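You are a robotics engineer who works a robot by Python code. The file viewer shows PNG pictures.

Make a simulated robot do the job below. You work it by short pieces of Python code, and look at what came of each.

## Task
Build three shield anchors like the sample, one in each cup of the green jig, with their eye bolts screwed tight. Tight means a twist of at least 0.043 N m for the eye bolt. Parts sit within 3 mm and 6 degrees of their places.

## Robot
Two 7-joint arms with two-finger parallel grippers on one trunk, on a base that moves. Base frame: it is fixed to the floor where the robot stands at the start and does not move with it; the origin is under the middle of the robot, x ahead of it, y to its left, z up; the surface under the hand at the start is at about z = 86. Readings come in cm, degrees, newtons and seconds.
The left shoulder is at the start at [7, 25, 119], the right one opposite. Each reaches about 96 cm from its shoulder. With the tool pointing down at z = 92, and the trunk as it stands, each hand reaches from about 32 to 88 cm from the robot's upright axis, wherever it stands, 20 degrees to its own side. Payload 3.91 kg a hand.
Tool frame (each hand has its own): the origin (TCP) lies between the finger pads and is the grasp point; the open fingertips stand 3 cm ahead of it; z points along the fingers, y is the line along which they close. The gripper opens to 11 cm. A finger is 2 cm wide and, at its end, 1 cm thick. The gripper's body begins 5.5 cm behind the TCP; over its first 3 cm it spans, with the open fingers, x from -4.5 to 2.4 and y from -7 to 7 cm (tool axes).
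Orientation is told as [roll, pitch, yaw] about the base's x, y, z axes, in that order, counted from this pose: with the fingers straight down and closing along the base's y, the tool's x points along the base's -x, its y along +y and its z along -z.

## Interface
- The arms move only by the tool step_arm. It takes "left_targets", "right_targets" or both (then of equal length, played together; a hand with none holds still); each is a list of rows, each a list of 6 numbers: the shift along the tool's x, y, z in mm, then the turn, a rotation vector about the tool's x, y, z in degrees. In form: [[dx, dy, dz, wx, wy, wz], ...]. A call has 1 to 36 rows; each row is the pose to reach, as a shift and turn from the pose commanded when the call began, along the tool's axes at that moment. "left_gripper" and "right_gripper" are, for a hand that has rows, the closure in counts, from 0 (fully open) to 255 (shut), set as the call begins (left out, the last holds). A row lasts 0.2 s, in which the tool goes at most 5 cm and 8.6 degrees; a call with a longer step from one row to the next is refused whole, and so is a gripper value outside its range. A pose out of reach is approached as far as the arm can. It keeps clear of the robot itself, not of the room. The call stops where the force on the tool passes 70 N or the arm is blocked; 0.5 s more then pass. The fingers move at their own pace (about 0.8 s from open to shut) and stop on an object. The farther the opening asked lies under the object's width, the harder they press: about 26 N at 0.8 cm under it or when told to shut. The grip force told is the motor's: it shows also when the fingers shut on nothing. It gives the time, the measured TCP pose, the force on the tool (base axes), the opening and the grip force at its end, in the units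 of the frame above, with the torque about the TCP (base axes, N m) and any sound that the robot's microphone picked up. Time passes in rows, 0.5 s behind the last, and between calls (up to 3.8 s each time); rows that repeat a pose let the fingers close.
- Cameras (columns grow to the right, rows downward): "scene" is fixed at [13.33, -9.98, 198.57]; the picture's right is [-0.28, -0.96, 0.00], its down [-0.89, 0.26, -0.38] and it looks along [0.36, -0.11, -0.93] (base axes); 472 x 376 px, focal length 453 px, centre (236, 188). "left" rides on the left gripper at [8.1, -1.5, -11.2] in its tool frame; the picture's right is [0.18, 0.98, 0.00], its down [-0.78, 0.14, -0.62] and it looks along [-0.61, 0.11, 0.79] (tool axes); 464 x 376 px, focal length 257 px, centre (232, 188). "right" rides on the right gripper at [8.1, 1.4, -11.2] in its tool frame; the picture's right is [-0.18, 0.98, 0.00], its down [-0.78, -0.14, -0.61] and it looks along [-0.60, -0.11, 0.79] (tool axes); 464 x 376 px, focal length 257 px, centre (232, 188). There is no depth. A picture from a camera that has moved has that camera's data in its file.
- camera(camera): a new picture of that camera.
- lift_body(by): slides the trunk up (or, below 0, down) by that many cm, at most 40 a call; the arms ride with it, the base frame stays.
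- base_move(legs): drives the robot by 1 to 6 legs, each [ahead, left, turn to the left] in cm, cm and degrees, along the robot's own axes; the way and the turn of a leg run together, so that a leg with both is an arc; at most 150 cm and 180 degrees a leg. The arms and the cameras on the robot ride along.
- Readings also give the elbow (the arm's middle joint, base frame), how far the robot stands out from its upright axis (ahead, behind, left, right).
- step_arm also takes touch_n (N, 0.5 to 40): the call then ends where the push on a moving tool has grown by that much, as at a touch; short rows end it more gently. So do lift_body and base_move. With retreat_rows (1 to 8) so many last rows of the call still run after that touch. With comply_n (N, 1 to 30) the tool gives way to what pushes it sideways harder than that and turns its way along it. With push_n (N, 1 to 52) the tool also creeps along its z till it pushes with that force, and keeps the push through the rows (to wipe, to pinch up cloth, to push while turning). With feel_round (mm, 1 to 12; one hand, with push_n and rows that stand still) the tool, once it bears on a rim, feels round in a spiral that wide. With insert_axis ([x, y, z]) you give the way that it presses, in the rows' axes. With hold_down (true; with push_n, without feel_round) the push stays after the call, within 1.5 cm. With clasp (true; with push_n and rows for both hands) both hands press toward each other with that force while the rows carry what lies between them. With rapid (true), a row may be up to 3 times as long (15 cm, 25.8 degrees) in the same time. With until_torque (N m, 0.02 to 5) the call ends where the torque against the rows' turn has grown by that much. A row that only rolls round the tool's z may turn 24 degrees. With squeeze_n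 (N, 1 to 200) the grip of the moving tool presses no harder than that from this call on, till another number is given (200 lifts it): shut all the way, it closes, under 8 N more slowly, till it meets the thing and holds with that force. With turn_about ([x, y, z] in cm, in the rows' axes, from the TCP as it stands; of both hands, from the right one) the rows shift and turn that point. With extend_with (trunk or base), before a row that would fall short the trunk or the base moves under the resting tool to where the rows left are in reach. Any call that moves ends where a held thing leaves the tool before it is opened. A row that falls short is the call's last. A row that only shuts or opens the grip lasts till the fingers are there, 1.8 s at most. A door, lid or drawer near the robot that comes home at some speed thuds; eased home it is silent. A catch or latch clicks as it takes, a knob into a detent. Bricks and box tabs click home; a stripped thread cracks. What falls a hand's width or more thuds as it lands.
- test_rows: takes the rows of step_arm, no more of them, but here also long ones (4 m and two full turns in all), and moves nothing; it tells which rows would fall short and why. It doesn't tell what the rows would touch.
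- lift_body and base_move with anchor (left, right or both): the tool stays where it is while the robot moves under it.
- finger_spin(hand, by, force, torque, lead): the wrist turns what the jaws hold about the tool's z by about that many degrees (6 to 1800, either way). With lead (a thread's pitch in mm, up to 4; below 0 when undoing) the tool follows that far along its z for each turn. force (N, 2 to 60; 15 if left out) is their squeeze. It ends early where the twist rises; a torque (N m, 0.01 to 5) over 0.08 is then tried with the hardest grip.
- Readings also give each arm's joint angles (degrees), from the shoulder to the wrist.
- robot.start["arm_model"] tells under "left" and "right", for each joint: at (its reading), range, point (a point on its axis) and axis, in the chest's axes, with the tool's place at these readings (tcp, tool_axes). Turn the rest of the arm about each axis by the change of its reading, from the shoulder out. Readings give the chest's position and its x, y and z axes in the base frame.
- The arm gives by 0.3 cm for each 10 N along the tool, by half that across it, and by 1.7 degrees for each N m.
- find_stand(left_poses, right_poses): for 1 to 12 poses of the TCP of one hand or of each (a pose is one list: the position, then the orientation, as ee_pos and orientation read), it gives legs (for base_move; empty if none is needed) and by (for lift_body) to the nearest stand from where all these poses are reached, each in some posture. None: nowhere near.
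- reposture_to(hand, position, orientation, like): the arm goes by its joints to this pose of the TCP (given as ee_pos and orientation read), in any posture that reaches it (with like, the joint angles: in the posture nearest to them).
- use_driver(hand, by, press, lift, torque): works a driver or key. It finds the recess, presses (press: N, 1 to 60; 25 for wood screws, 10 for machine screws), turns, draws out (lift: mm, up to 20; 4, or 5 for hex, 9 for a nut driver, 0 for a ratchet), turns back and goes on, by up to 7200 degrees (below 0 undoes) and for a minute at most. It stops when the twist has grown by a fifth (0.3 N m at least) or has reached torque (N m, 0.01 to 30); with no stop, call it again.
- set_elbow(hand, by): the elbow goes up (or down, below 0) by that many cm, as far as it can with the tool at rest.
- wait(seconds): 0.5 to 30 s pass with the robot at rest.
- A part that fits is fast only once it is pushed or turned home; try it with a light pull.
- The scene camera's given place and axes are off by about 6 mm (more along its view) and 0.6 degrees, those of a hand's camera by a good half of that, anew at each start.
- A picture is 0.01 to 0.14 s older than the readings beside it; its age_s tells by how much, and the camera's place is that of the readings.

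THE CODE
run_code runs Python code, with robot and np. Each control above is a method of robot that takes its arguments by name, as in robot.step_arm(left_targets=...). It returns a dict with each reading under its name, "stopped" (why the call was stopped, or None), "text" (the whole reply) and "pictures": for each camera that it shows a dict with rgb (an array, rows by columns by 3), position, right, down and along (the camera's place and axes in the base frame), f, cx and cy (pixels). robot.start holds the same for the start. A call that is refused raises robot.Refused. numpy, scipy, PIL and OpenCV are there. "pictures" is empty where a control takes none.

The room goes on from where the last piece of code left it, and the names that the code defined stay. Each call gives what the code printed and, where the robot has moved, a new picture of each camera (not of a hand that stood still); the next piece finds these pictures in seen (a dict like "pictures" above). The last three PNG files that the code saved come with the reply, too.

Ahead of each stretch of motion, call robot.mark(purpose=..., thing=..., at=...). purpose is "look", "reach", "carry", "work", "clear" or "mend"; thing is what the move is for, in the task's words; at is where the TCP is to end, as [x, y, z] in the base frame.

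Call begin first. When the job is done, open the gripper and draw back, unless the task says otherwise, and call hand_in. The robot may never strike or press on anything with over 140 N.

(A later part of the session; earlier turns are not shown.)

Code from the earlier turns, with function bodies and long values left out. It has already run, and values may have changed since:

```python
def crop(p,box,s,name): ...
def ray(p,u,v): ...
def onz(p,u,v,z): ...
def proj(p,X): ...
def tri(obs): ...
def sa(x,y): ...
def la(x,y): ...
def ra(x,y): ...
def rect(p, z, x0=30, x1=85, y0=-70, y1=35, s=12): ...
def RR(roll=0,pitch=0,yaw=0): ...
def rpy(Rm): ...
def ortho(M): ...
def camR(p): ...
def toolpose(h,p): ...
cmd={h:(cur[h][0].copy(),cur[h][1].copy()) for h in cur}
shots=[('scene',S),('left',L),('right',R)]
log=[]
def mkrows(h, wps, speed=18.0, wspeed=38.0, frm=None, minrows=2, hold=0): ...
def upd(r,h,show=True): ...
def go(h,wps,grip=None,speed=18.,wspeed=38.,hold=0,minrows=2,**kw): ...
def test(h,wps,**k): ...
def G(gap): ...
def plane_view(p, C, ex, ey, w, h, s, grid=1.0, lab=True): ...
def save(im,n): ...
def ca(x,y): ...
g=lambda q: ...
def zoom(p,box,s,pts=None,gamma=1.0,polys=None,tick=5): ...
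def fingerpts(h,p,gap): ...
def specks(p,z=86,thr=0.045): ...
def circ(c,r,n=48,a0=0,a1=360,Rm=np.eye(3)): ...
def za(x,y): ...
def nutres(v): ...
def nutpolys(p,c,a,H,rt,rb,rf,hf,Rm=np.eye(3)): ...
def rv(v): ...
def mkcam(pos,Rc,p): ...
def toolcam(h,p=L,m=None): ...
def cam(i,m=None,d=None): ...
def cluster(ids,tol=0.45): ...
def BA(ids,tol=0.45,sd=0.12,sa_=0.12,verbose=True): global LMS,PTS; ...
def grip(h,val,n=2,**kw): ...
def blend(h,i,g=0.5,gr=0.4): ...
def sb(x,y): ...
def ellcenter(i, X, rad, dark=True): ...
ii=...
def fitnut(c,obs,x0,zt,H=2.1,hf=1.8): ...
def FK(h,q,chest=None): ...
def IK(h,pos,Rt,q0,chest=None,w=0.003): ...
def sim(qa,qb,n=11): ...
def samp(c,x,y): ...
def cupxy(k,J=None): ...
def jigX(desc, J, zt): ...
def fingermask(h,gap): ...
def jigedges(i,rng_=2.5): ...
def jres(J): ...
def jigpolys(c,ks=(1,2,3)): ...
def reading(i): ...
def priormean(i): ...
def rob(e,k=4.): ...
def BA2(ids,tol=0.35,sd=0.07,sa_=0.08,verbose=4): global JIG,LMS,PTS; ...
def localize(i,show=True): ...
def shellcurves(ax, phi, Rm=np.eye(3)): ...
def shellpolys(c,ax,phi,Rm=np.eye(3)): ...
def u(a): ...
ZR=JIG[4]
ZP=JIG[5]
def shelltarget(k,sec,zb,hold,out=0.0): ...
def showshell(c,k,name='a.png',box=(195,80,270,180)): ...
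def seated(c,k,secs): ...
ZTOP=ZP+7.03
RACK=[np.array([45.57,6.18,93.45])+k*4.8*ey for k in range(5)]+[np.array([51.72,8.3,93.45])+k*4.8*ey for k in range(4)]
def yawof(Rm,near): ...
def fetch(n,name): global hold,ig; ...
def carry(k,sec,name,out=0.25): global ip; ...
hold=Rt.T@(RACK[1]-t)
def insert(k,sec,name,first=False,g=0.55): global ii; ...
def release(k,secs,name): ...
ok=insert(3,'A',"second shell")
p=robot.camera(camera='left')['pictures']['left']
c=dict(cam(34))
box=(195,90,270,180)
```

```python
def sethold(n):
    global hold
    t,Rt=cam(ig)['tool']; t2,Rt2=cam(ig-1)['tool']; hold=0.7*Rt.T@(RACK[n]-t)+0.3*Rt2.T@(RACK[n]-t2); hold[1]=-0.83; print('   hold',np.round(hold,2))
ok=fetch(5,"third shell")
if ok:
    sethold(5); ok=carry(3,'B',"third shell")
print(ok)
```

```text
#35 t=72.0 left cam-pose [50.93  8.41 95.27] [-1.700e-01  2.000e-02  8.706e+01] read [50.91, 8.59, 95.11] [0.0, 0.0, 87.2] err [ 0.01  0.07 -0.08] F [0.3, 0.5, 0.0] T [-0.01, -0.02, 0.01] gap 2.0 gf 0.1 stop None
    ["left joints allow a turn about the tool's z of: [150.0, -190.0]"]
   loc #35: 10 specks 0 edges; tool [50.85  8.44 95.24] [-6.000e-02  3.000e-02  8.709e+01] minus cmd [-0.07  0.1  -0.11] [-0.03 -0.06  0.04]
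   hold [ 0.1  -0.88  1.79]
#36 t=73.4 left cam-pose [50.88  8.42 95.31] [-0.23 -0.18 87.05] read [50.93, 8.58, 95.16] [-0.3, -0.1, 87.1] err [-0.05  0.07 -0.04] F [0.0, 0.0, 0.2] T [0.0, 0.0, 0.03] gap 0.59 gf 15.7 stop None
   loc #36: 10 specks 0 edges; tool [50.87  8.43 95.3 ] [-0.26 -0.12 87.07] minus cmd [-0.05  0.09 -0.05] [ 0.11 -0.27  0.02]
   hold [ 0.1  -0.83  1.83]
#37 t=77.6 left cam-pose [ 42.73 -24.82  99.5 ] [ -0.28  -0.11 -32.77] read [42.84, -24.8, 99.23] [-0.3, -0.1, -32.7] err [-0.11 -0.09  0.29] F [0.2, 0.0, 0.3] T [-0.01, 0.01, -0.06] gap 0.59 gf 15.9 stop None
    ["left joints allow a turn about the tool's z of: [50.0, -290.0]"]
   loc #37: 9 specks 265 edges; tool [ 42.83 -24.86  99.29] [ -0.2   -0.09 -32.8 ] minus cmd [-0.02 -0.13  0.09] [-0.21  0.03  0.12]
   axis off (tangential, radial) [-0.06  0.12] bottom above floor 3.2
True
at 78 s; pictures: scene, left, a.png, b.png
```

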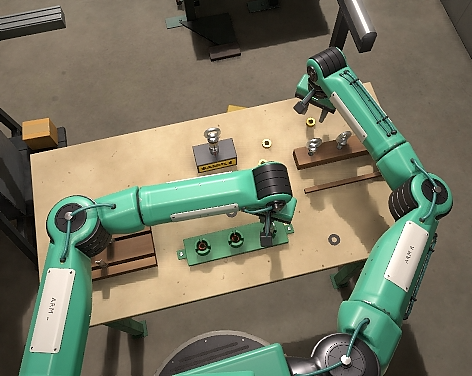

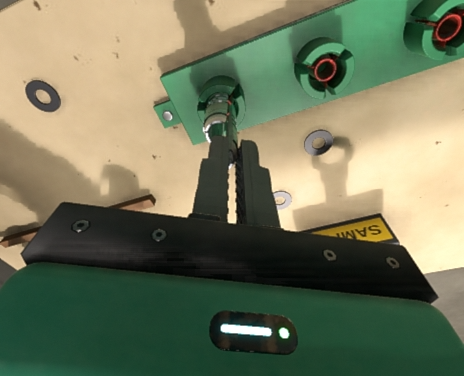

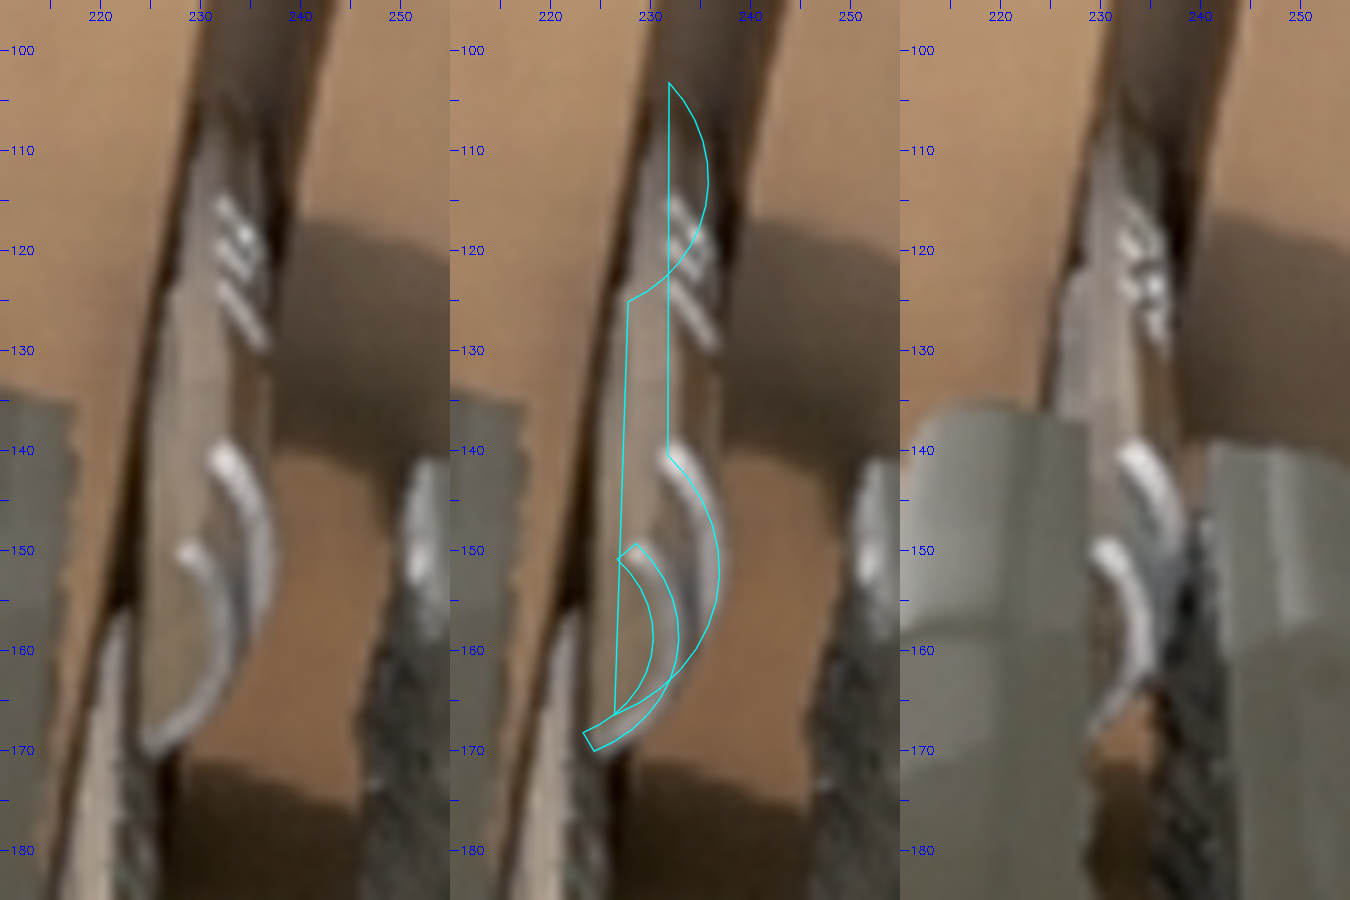

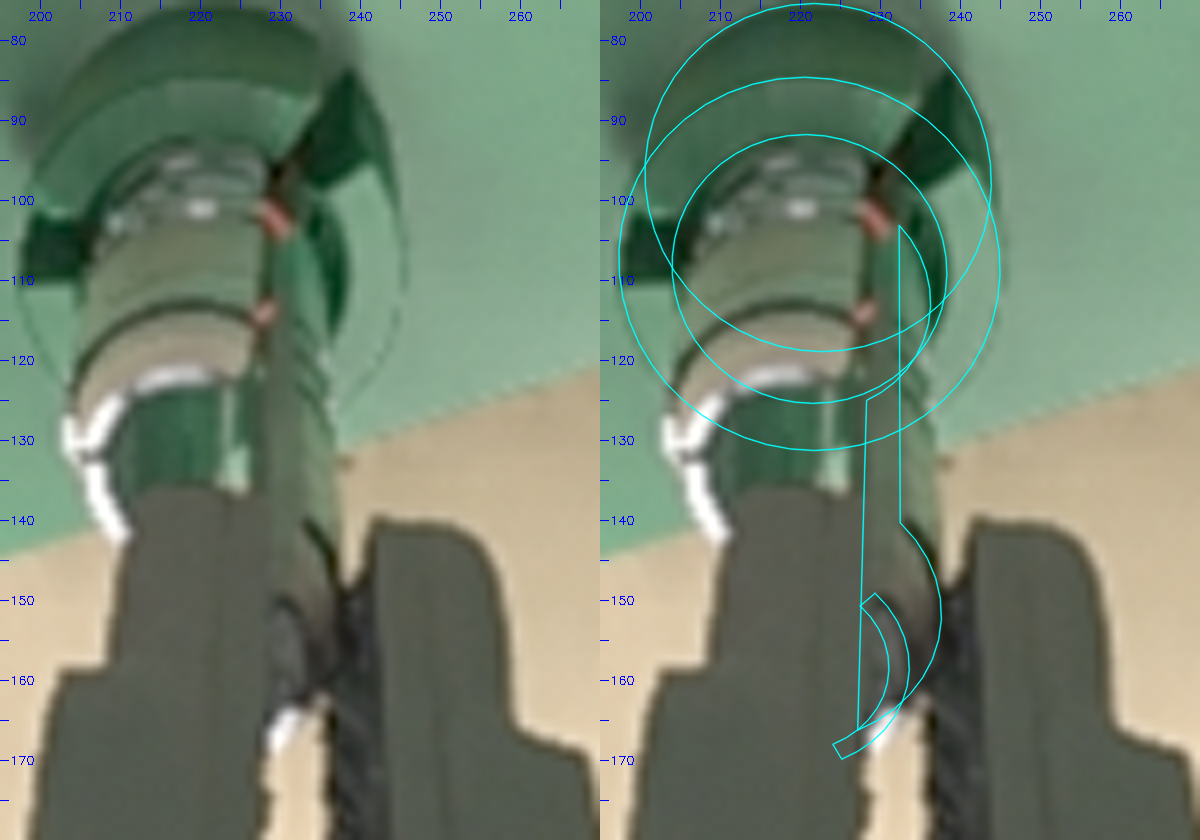

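```python
def release(k,secs,name):
    robot.mark(purpose="clear",thing=name,at=cmd['left'][0].round(1).tolist())
    r=grip('left',G(2.0),n=1); i=len(shots)-1; c=localize(i); blend('left',i,0.4,0.3); box=(195,90,270,180)
    c=dict(c); c['rgb']=robot.camera(camera='left')['pictures']['left']['rgb']
    save(np.hstack([zoom(c,box,8,gamma=.7),zoom(c,box,8,gamma=.7,polys=seated(c,k,secs))]),'b.png')
ok=insert(3,'B',"third shell"); print(ok)
if ok and not log[-1]['stopped']: release(3,'CAB',"third shell")
```

```text
#38 t=79.4 left cam-pose [ 42.85 -25.07  97.95] [ -0.24   0.11 -33.06] read [42.62, -25.06, 98.04] [-0.2, -0.1, -33.0] err [ 0.14 -0.13  0.48] F [0.6, -0.1, 0.8] T [0.02, -0.01, 0.0] gap 0.59 gf 16.0 stop stopped in row 7 (left hand): the force on the tool changed by as much as was asked; the commanded pose now lies on the row's line, as far along as the tool got
    ["left joints allow a turn about the tool's z of: [50.0, -290.0]", "stopped in row 7 (left hand): the force on the tool changed by as much as was asked; the commanded pose now lies on the row's line, as far along as the tool got"]
   loc #38: 11 specks 258 edges; tool [ 42.71 -25.04  98.06] [ -0.06   0.05 -33.01] minus cmd [-0.14  0.04  0.11] [ 0.12 -0.15  0.05]
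   axis off (tangential, radial) [-0.05 -0.08] bottom above floor 1.96
False
at 79 s; pictures: scene, left, a.png
```

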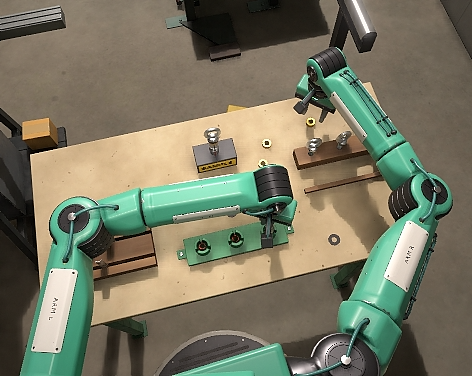

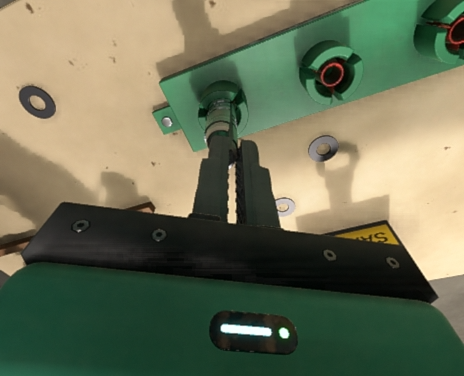

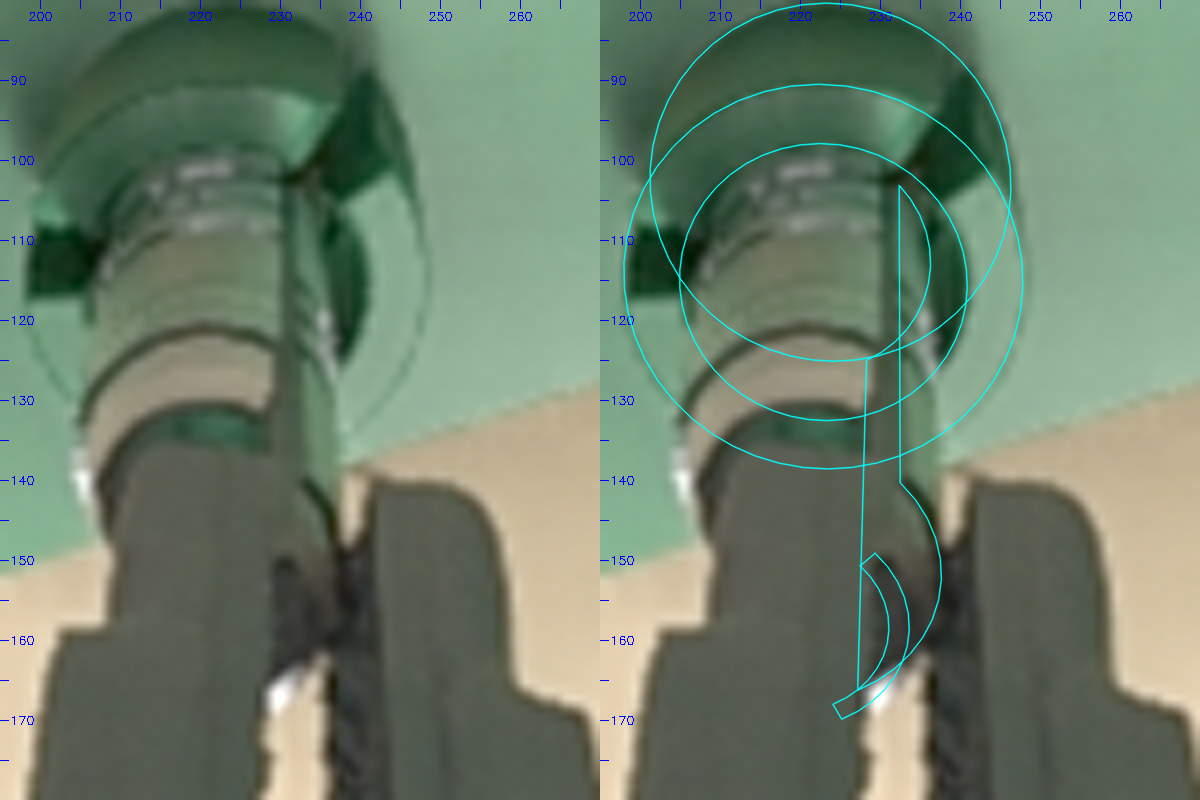

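```python
cmd['left']=(cam(38)['tool'][0].copy(),cmd['left'][1])
w0,Rp,ph=shelltarget(3,'B',ZP+2.08,hold,0.11); tgt=w0.copy(); tgt[2]=ZTOP+3.13
robot.mark(purpose="mend",thing="third shell",at=tgt.round(1).tolist())
r=go('left',[(w0,Rp),(tgt,Rp)],speed=1.0,touch_n=3)
ii=len(shots)-1; c=localize(ii); showshell(c,3,'a.png')
if not r['stopped']: release(3,'CAB',"third shell")
```

```text
#39 t=81.1 left cam-pose [ 42.77 -24.79  97.48] [ -0.44  -0.08 -33.04] read [42.76, -24.69, 97.43] [-0.3, -0.1, -33.0] err [-0.    0.06  0.06] F [0.1, 0.7, -0.3] T [-0.04, 0.01, 0.0] gap 0.59 gf 15.8 stop None
    ["left joints allow a turn about the tool's z of: [50.0, -290.0]"]
   loc #39: 9 specks 258 edges; tool [ 42.74 -24.77  97.52] [ -0.21  -0.05 -33.01] minus cmd [-0.03  0.07  0.1 ] [-0.2   0.07 -0.09]
   axis off (tangential, radial) [0.07 0.15] bottom above floor 1.43
#40 t=81.6 left cam-pose [ 42.7  -24.75  97.5 ] [ -0.31   0.09 -32.98] read [42.72, -24.76, 97.43] [-0.3, 0.0, -33.0] err [-0.07  0.1   0.07] F [-0.2, -0.5, 1.2] T [-0.01, 0.01, 0.02] gap 2.0 gf 0.3 stop None
   loc #40: 9 specks 246 edges; tool [ 42.77 -24.77  97.45] [ -0.2    0.05 -33.  ] minus cmd [0.   0.08 0.03] [-0.14  0.15 -0.08]
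at 82 s; pictures: scene, left, a.png, b.png
```

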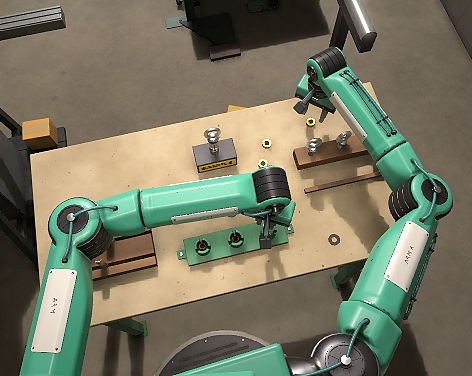

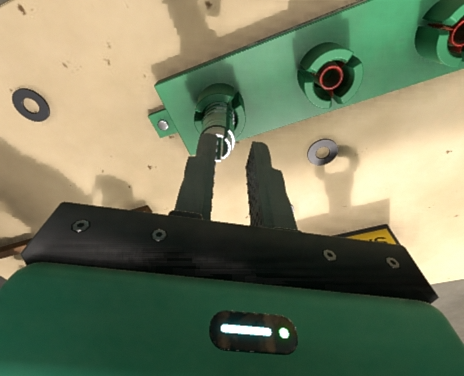

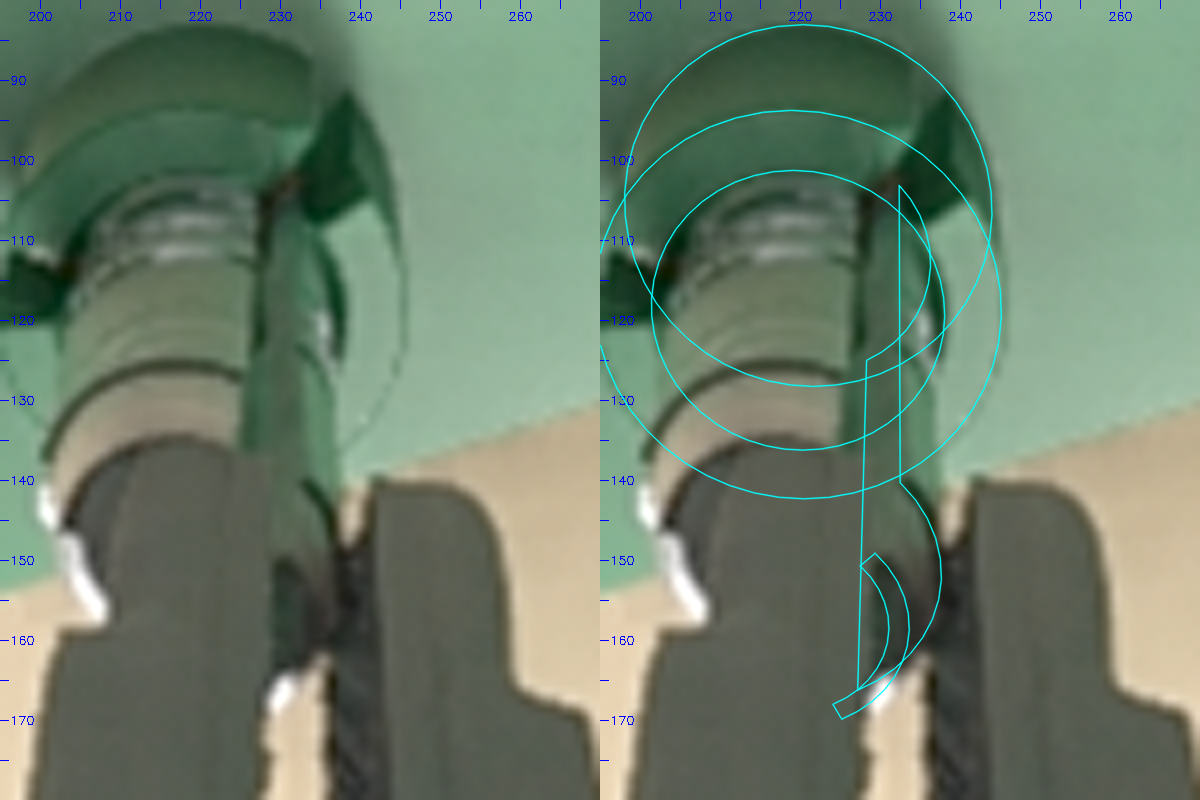

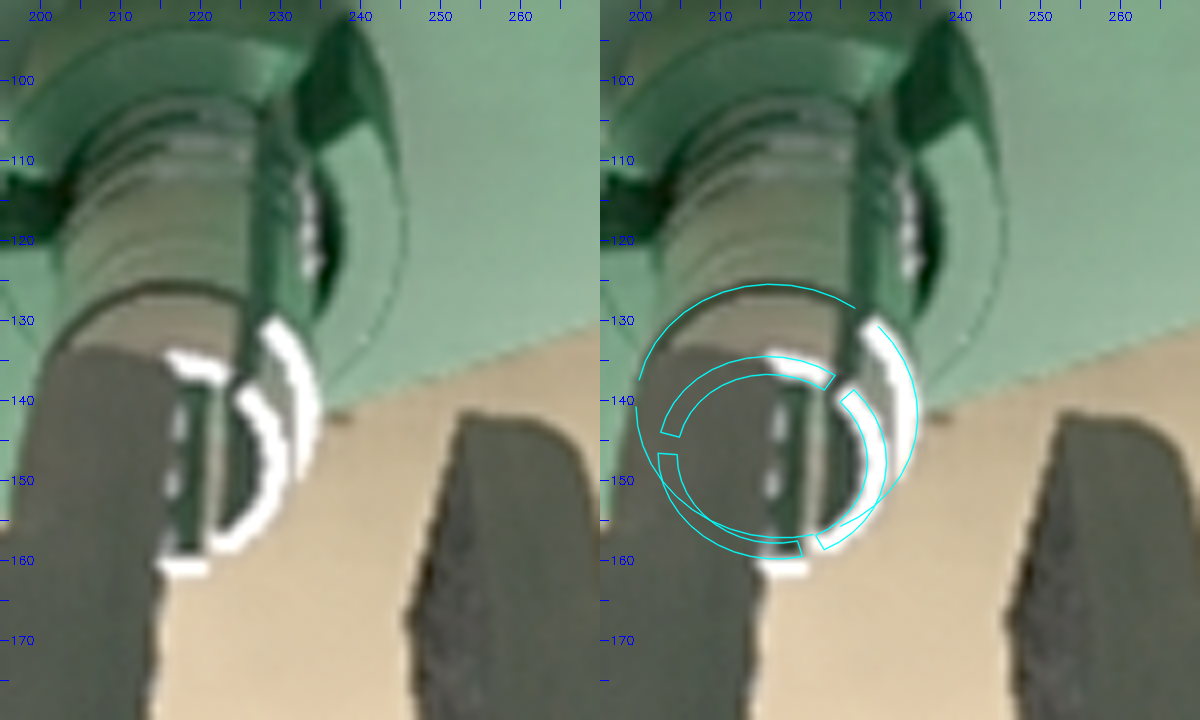

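```python
def insert(k,sec,name,first=False,g=0.55):
    global ii
    blend('left',ip,g,0.4)
    w0,Rp,ph=shelltarget(k,sec,ZR+0.1,hold,0.1); mid,_,_=shelltarget(k,sec,ZP+1.7,hold,0.1)
    if first: tgt,_,_=shelltarget(k,sec,ZP+0.22,hold,0.03); w=[(w0,Rp),(mid,Rp),(tgt,Rp)]
    else: tgt=mid.copy(); tgt[2]=ZTOP+3.13; w=[(w0,Rp),(tgt,Rp)]
    robot.mark(purpose="carry",thing=name,at=tgt.round(1).tolist())
    r=go('left',w,speed=2.0,touch_n=3)
    ii=len(shots)-1; c=localize(ii); showshell(c,k,'a.png')
    if r['stopped']: cmd['left']=(np.array([tgt[0],tgt[1],c['tool'][0][2]]),Rp)
    return c['tool'][0][2]-tgt[2]<0.25
ok=fetch(6,"fourth shell")
if ok:
    sethold(6); ok=carry(2,'C',"fourth shell",out=0.1)
print(ok)
```

```text
#41 t=86.4 left cam-pose [51.26 13.35 95.5 ] [1.500e-01 5.000e-02 8.673e+01] read [51.23, 13.28, 95.28] [0.2, 0.1, 86.8] err [0.1  0.22 0.15] F [-0.6, -0.4, 0.5] T [-0.02, 0.04, 0.02] gap 2.0 gf 0.1 stop None
    ["left joints allow a turn about the tool's z of: [150.0, -190.0]"]
   loc #41: 5 specks 0 edges; tool [51.26 13.2  95.33] [ 0.17  0.09 86.81] minus cmd [ 0.1   0.07 -0.02] [-0.08  0.18 -0.24]
   hold [ 0.07 -0.71  1.88]
#42 t=87.7 left cam-pose [51.22 13.17 95.41] [ 0.12 -0.22 86.77] read [51.2, 13.26, 95.32] [0.1, -0.2, 86.8] err [0.05 0.04 0.06] F [-0.9, 0.6, 1.8] T [0.02, 0.02, -0.03] gap 0.59 gf 16.3 stop None
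   loc #42: 4 specks 0 edges; tool [51.23 13.14 95.38] [ 0.11 -0.19 86.78] minus cmd [0.06 0.01 0.03] [ 0.2   0.1  -0.27]
   hold [ 0.03 -0.83  1.91]
#43 t=92.3 left cam-pose [ 43.08 -17.95  99.44] [ 3.2000e-01  4.0000e-02 -1.5288e+02] read [43.29, -17.95, 99.37] [0.3, 0.2, -152.7] err [ 0.07 -0.02  0.16] F [-0.1, -0.1, -0.8] T [0.03, 0.0, -0.01] gap 0.59 gf 15.9 stop None
    ["left joints allow a turn about the tool's z of: [290.0, -50.0]"]
   loc #43: 14 specks 214 edges; tool [ 43.15 -17.97  99.39] [   0.39    0.21 -152.81] minus cmd [ 0.14 -0.04  0.11] [-0.25 -0.36  0.11]
   axis off (tangential, radial) [0.11 0.21] bottom above floor 3.21
True
at 92 s; pictures: scene, left, a.png, b.png
```

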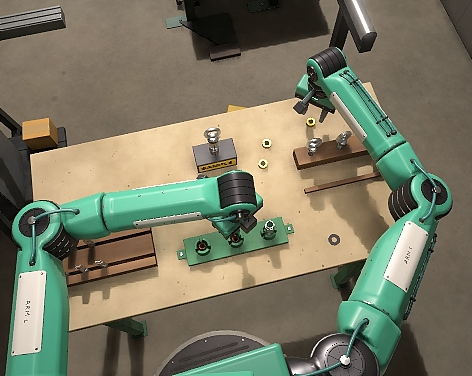

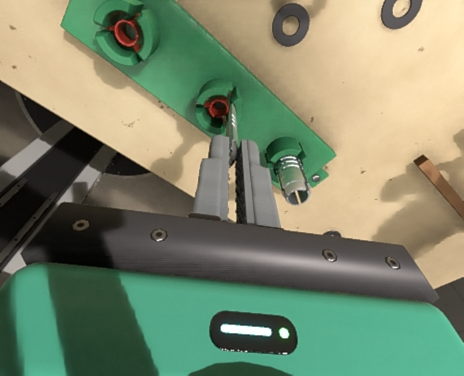

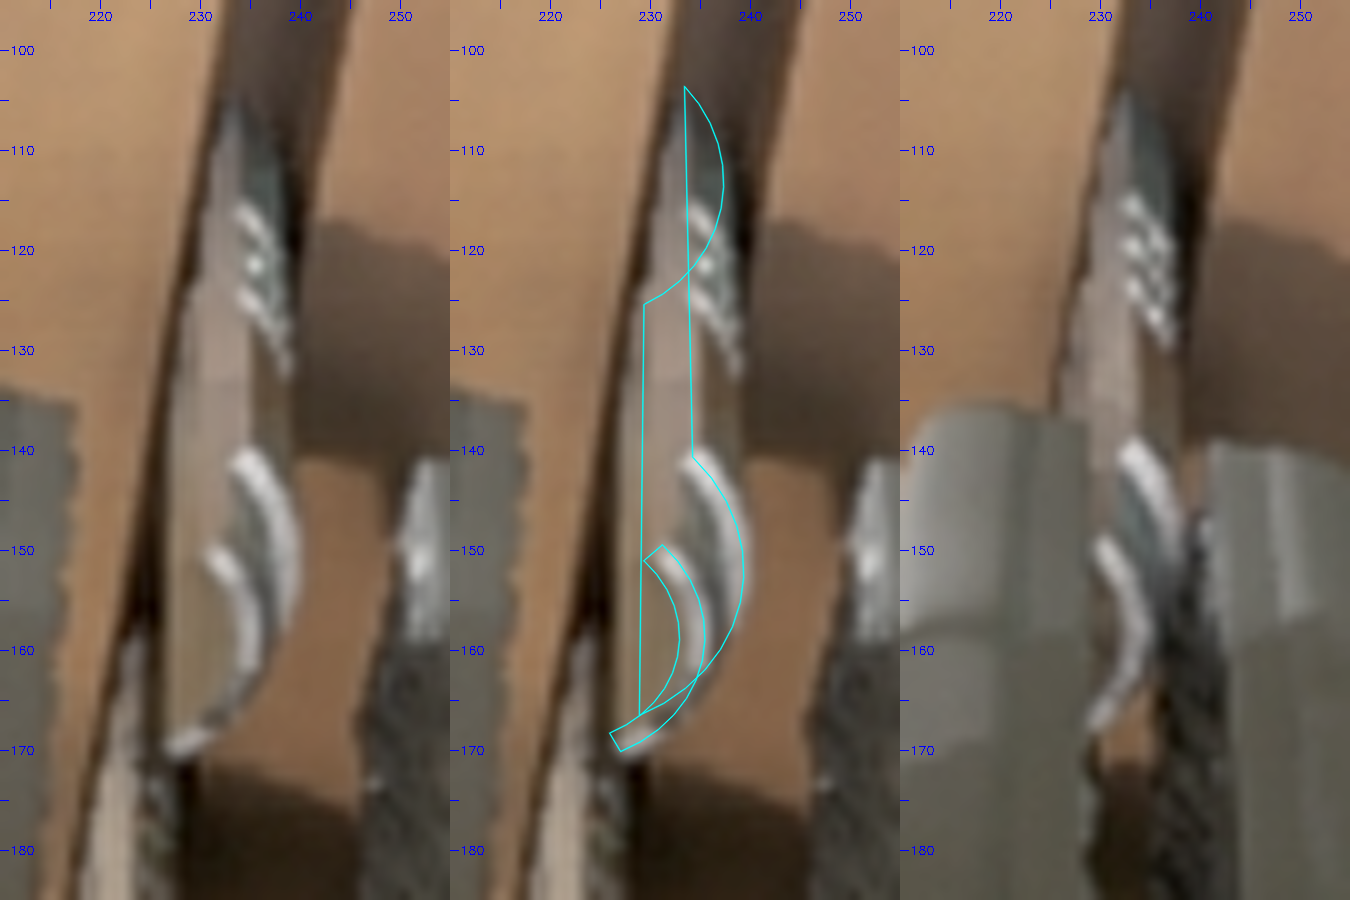

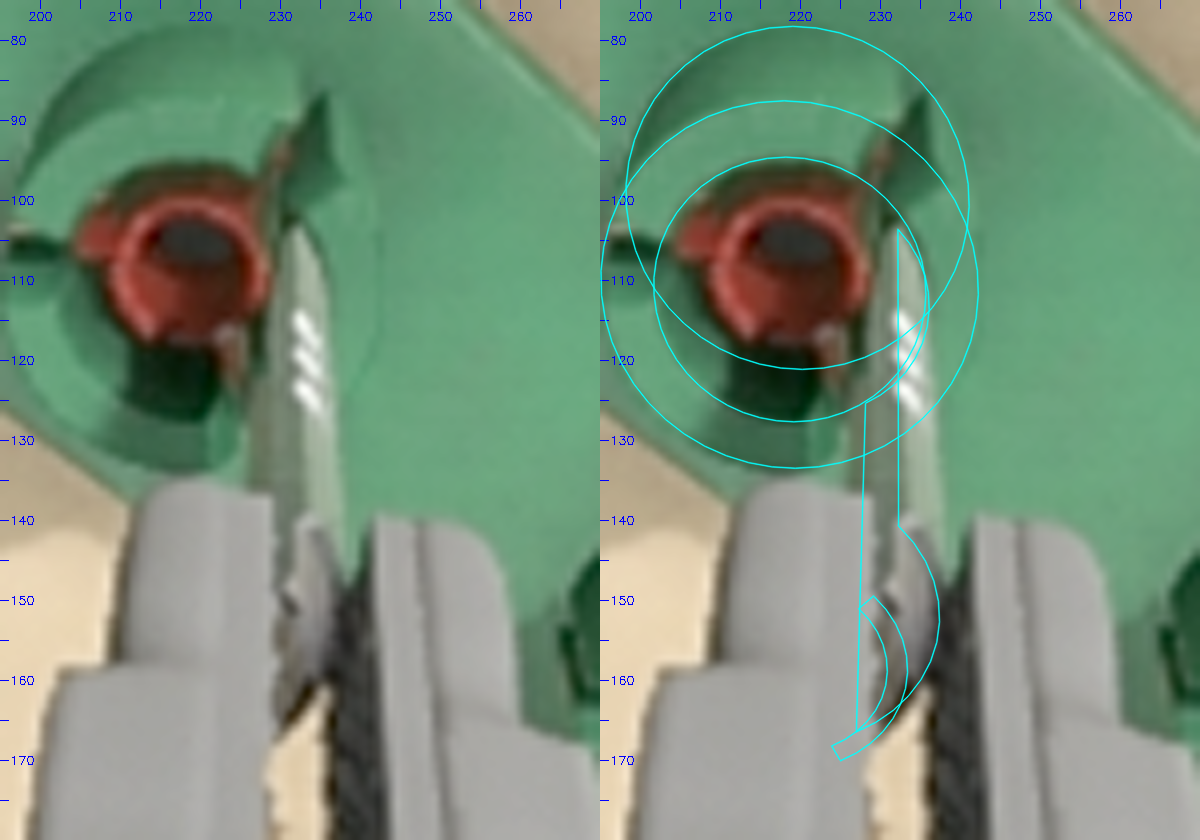

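```python
c=cam(43); box=(262,135,322,212)
save(np.hstack([zoom(c,box,10,gamma=.8),zoom(c,box,10,gamma=.8,polys=seated(c,3,'CAB'))]),'c.png')
hold[0]+=0.05
ok=insert(2,'C',"fourth shell",first=True); print(ok)
if ok: release(2,'C',"fourth shell")
```

```text
#44 t=94.6 left cam-pose [ 42.81 -17.77  96.51] [-1.0000e-02 -3.1000e-01 -1.5286e+02] read [42.96, -17.71, 96.27] [0.0, -0.2, -152.7] err [-0.12  0.13  0.12] F [-0.1, -0.7, -0.8] T [-0.07, 0.01, 0.01] gap 0.59 gf 15.9 stop None
    ["left joints allow a turn about the tool's z of: [290.0, -50.0]"]
   loc #44: 13 specks 209 edges; tool [ 42.87 -17.81  96.43] [ 9.0000e-02 -1.7000e-01 -1.5285e+02] minus cmd [-0.06  0.08  0.03] [-0.16  0.11  0.07]
   axis off (tangential, radial) [-0.02 -0.07] bottom above floor 0.25
True
#45 t=95.2 left cam-pose [ 42.97 -17.77  96.44] [-3.0000e-02 -3.2000e-01 -1.5283e+02] read [43.01, -17.67, 96.27] [0.0, -0.2, -152.7] err [0.04 0.13 0.05] F [-0.4, 0.1, 1.2] T [0.01, -0.03, -0.01] gap 1.96 gf 0.1 stop None
   loc #45: 12 specks 198 edges; tool [ 42.91 -17.76  96.42] [ 8.0000e-02 -2.1000e-01 -1.5283e+02] minus cmd [-0.02  0.14  0.02] [-0.16  0.15  0.09]
at 95 s; pictures: scene, left, c.png, a.png, b.png
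```

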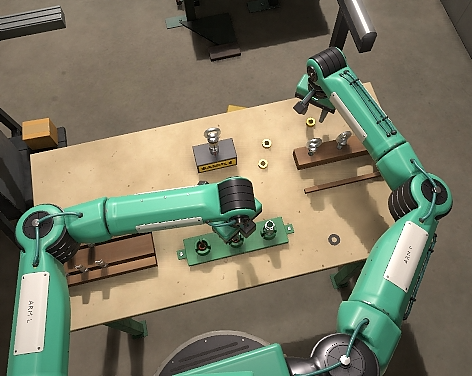

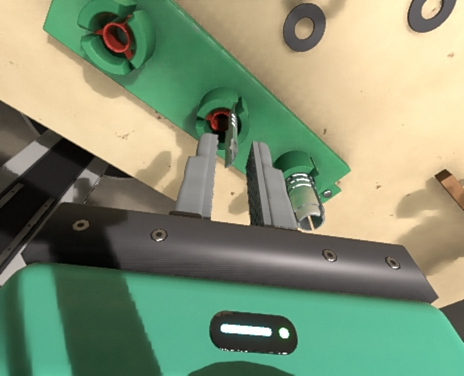

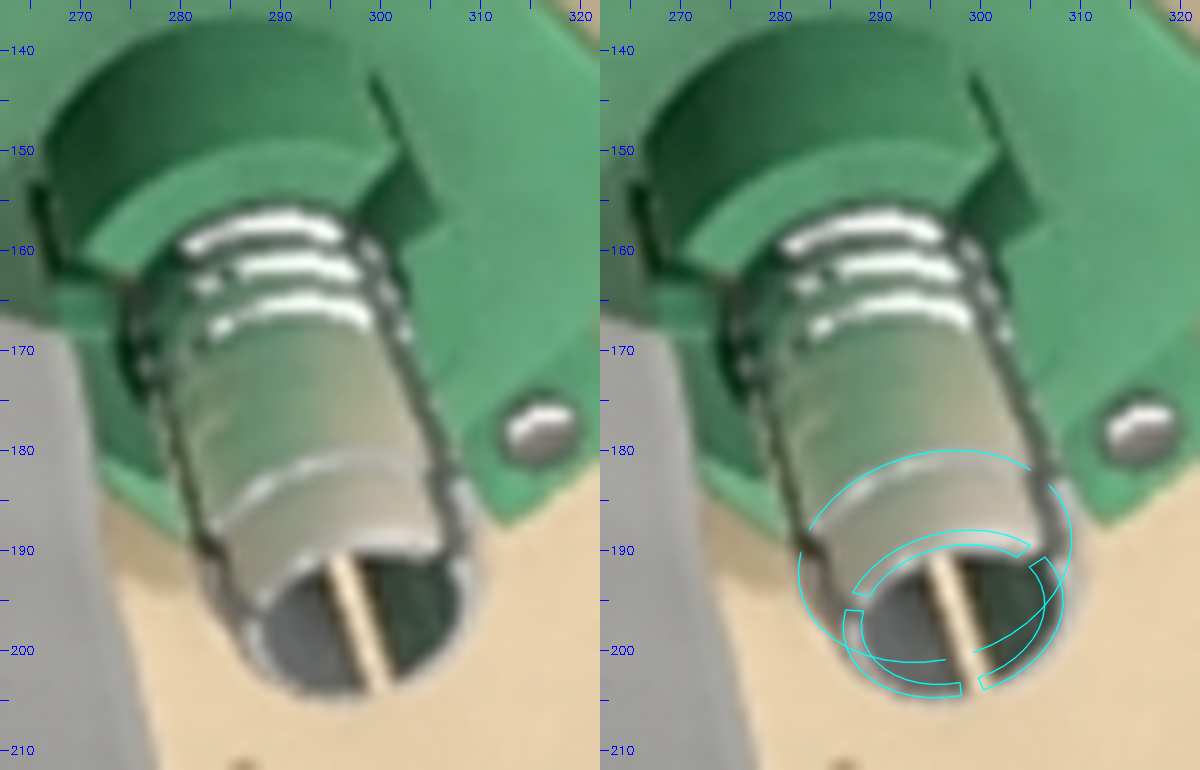

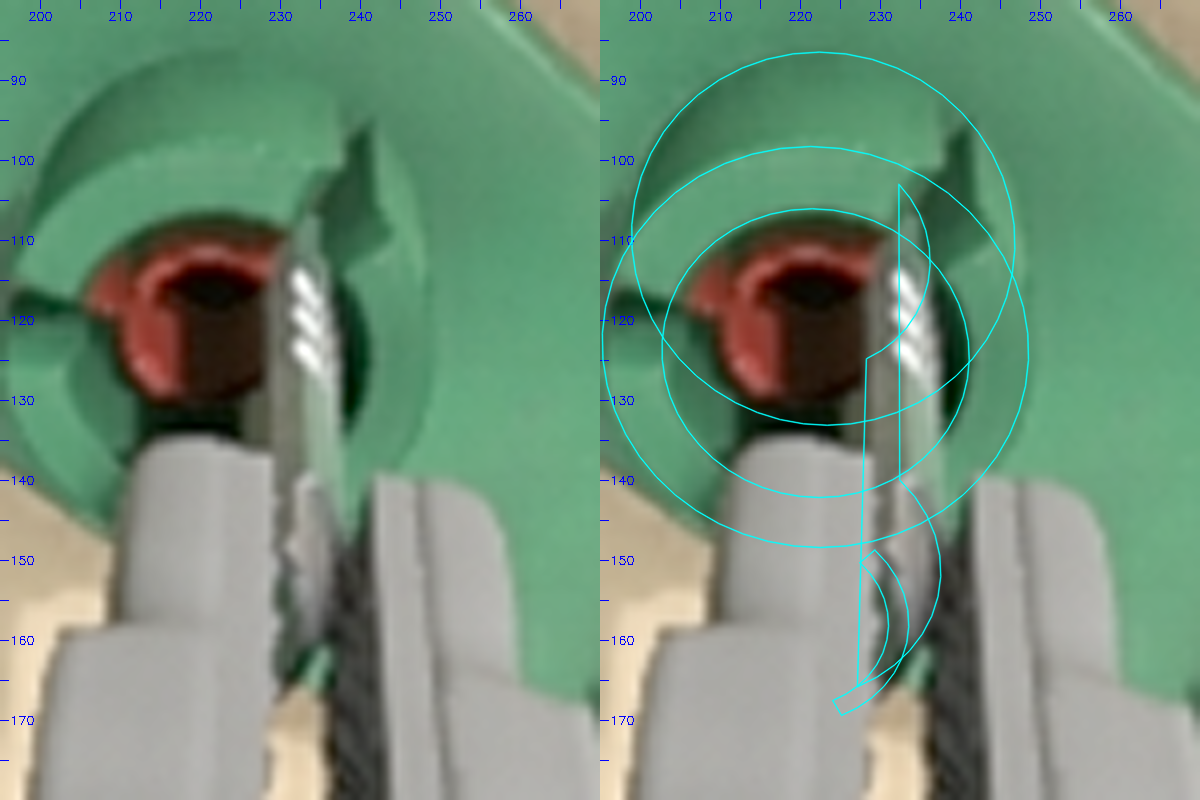

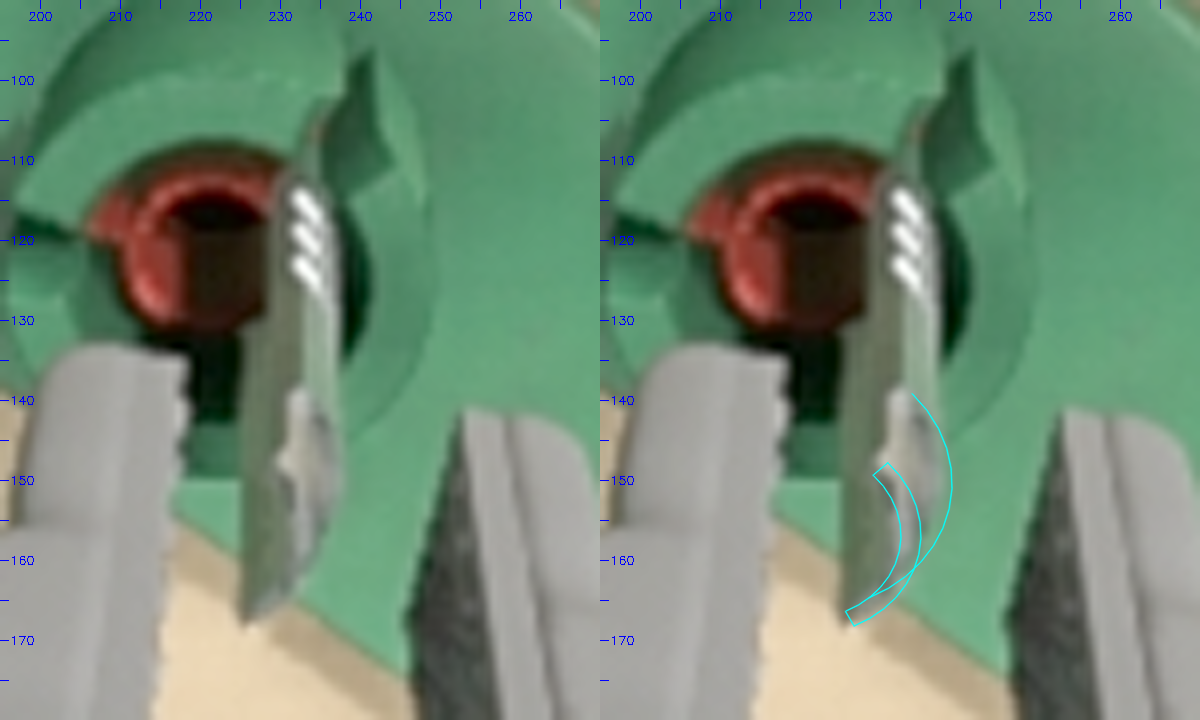

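```python
ok=fetch(2,"fifth shell")
if ok:
    sethold(2); ok=carry(2,'A',"fifth shell",out=0.27)
print(ok)
```

```text
#46 t=99.4 left cam-pose [45.27 15.99 95.33] [ 0.12 -0.11 86.82] read [45.27, 16.04, 95.32] [0.1, 0.0, 86.9] err [ 0.    0.18 -0.02] F [-0.3, 0.1, -0.2] T [0.04, 0.0, 0.0] gap 1.96 gf 0.0 stop None
    ["left joints allow a turn about the tool's z of: [160.0, -190.0]"]
   loc #46: 3 specks 0 edges; tool [45.28 15.94 95.31] [ 1.100e-01 -4.000e-02  8.685e+01] minus cmd [ 0.01  0.13 -0.04] [ 0.05  0.11 -0.2 ]
   hold [ 0.13 -0.8   1.85]
#47 t=101.0 left cam-pose [45.13 15.95 95.32] [-1.100e-01 -3.000e-02  8.684e+01] read [45.2, 16.07, 95.3] [-0.1, -0.2, 86.8] err [-0.13  0.14 -0.03] F [0.2, -0.7, 0.4] T [-0.02, 0.02, 0.01] gap 0.63 gf 16.0 stop None
   loc #47: 3 specks 0 edges; tool [45.18 15.94 95.31] [-0.11 -0.1  86.81] minus cmd [-0.08  0.13 -0.04] [ 0.09 -0.11 -0.24]
   hold [ 0.13 -0.83  1.86]
#48 t=104.1 left cam-pose [ 41.59 -16.91  99.26] [ 1.800e-01 -2.000e-02  8.726e+01] read [41.65, -16.9, 99.18] [0.1, 0.1, 87.4] err [ 0.08 -0.01  0.03] F [-0.4, 0.9, -0.6] T [0.0, 0.0, 0.01] gap 0.63 gf 16.1 stop None
    ["left joints allow a turn about the tool's z of: [180.0, -170.0]"]
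   loc #48: 14 specks 112 edges; tool [ 41.68 -16.99  99.21] [ 0.15  0.1  87.3 ] minus cmd [ 0.16 -0.08 -0.02] [-0.1   0.16  0.22]
   axis off (tangential, radial) [0.08 0.11] bottom above floor 3.08
True
at 104 s; pictures: scene, left, a.png, b.png
```

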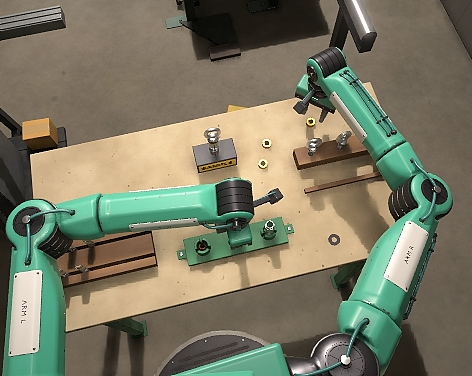

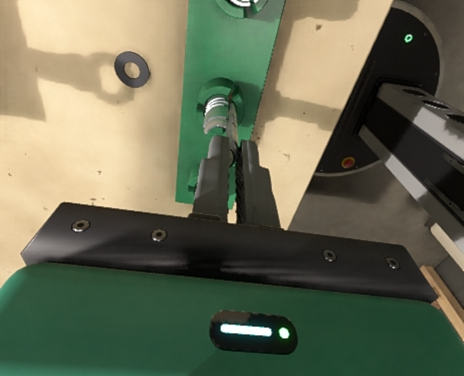

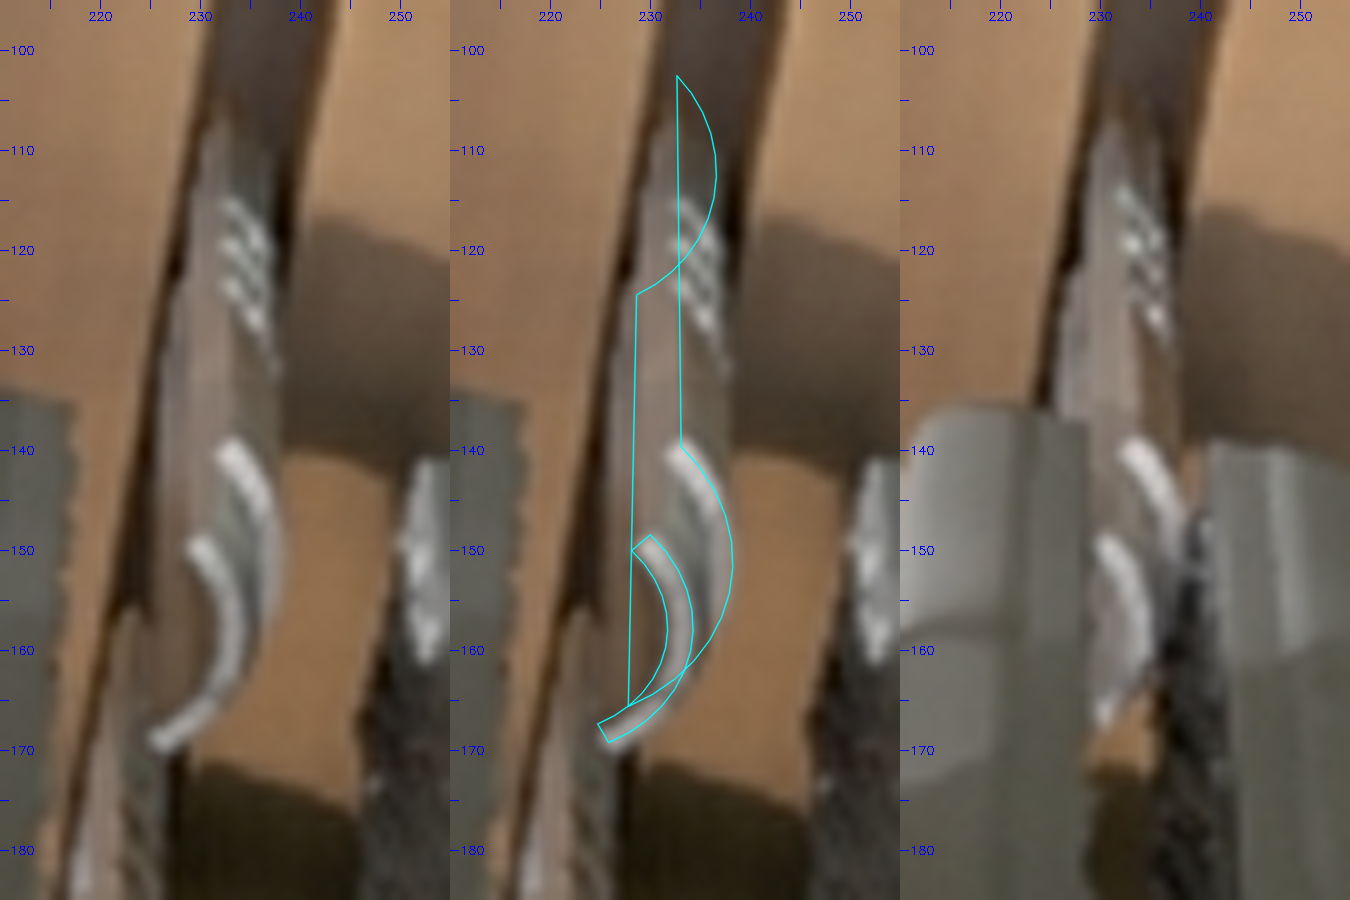

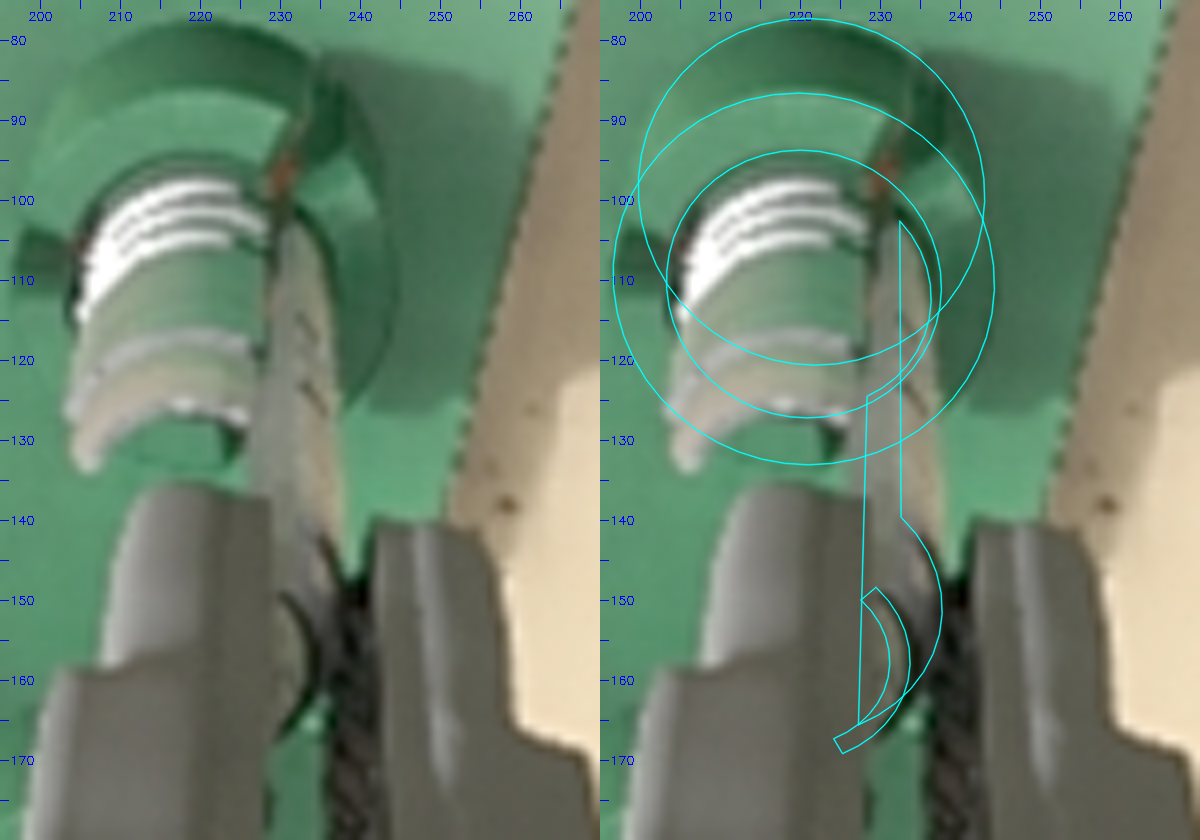

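```python
ok=insert(2,'A',"fifth shell",g=0.65); print(ok)
if ok and not log[-1]['stopped']: release(2,'CA',"fifth shell")
```

```text
#49 t=105.7 left cam-pose [ 41.51 -16.91  97.48] [1.100e-01 4.000e-02 8.735e+01] read [41.67, -16.79, 97.43] [0.2, 0.1, 87.4] err [-0.17  0.01  0.05] F [1.3, -0.3, 0.3] T [0.0, -0.02, -0.02] gap 0.63 gf 15.9 stop None
    ["left joints allow a turn about the tool's z of: [180.0, -170.0]"]
   loc #49: 10 specks 105 edges; tool [ 41.62 -16.84  97.5 ] [ 0.15  0.11 87.33] minus cmd [-0.07  0.07  0.08] [-0.1   0.15  0.25]
   axis off (tangential, radial) [-0.07  0.17] bottom above floor 1.38
True
#50 t=106.3 left cam-pose [ 41.64 -16.88  97.56] [ 1.300e-01 -7.000e-02  8.672e+01] read [41.7, -16.78, 97.44] [0.2, 0.0, 86.9] err [-0.05  0.04  0.14] F [-0.5, -0.4, -0.4] T [0.0, -0.01, -0.01] gap 2.0 gf 0.1 stop None
   loc #50: 10 specks 124 edges; tool [ 41.65 -16.84  97.51] [1.700e-01 1.000e-02 8.681e+01] minus cmd [-0.04  0.08  0.08] [-0.    0.17 -0.27]
at 106 s; pictures: scene, left, a.png, b.png
```

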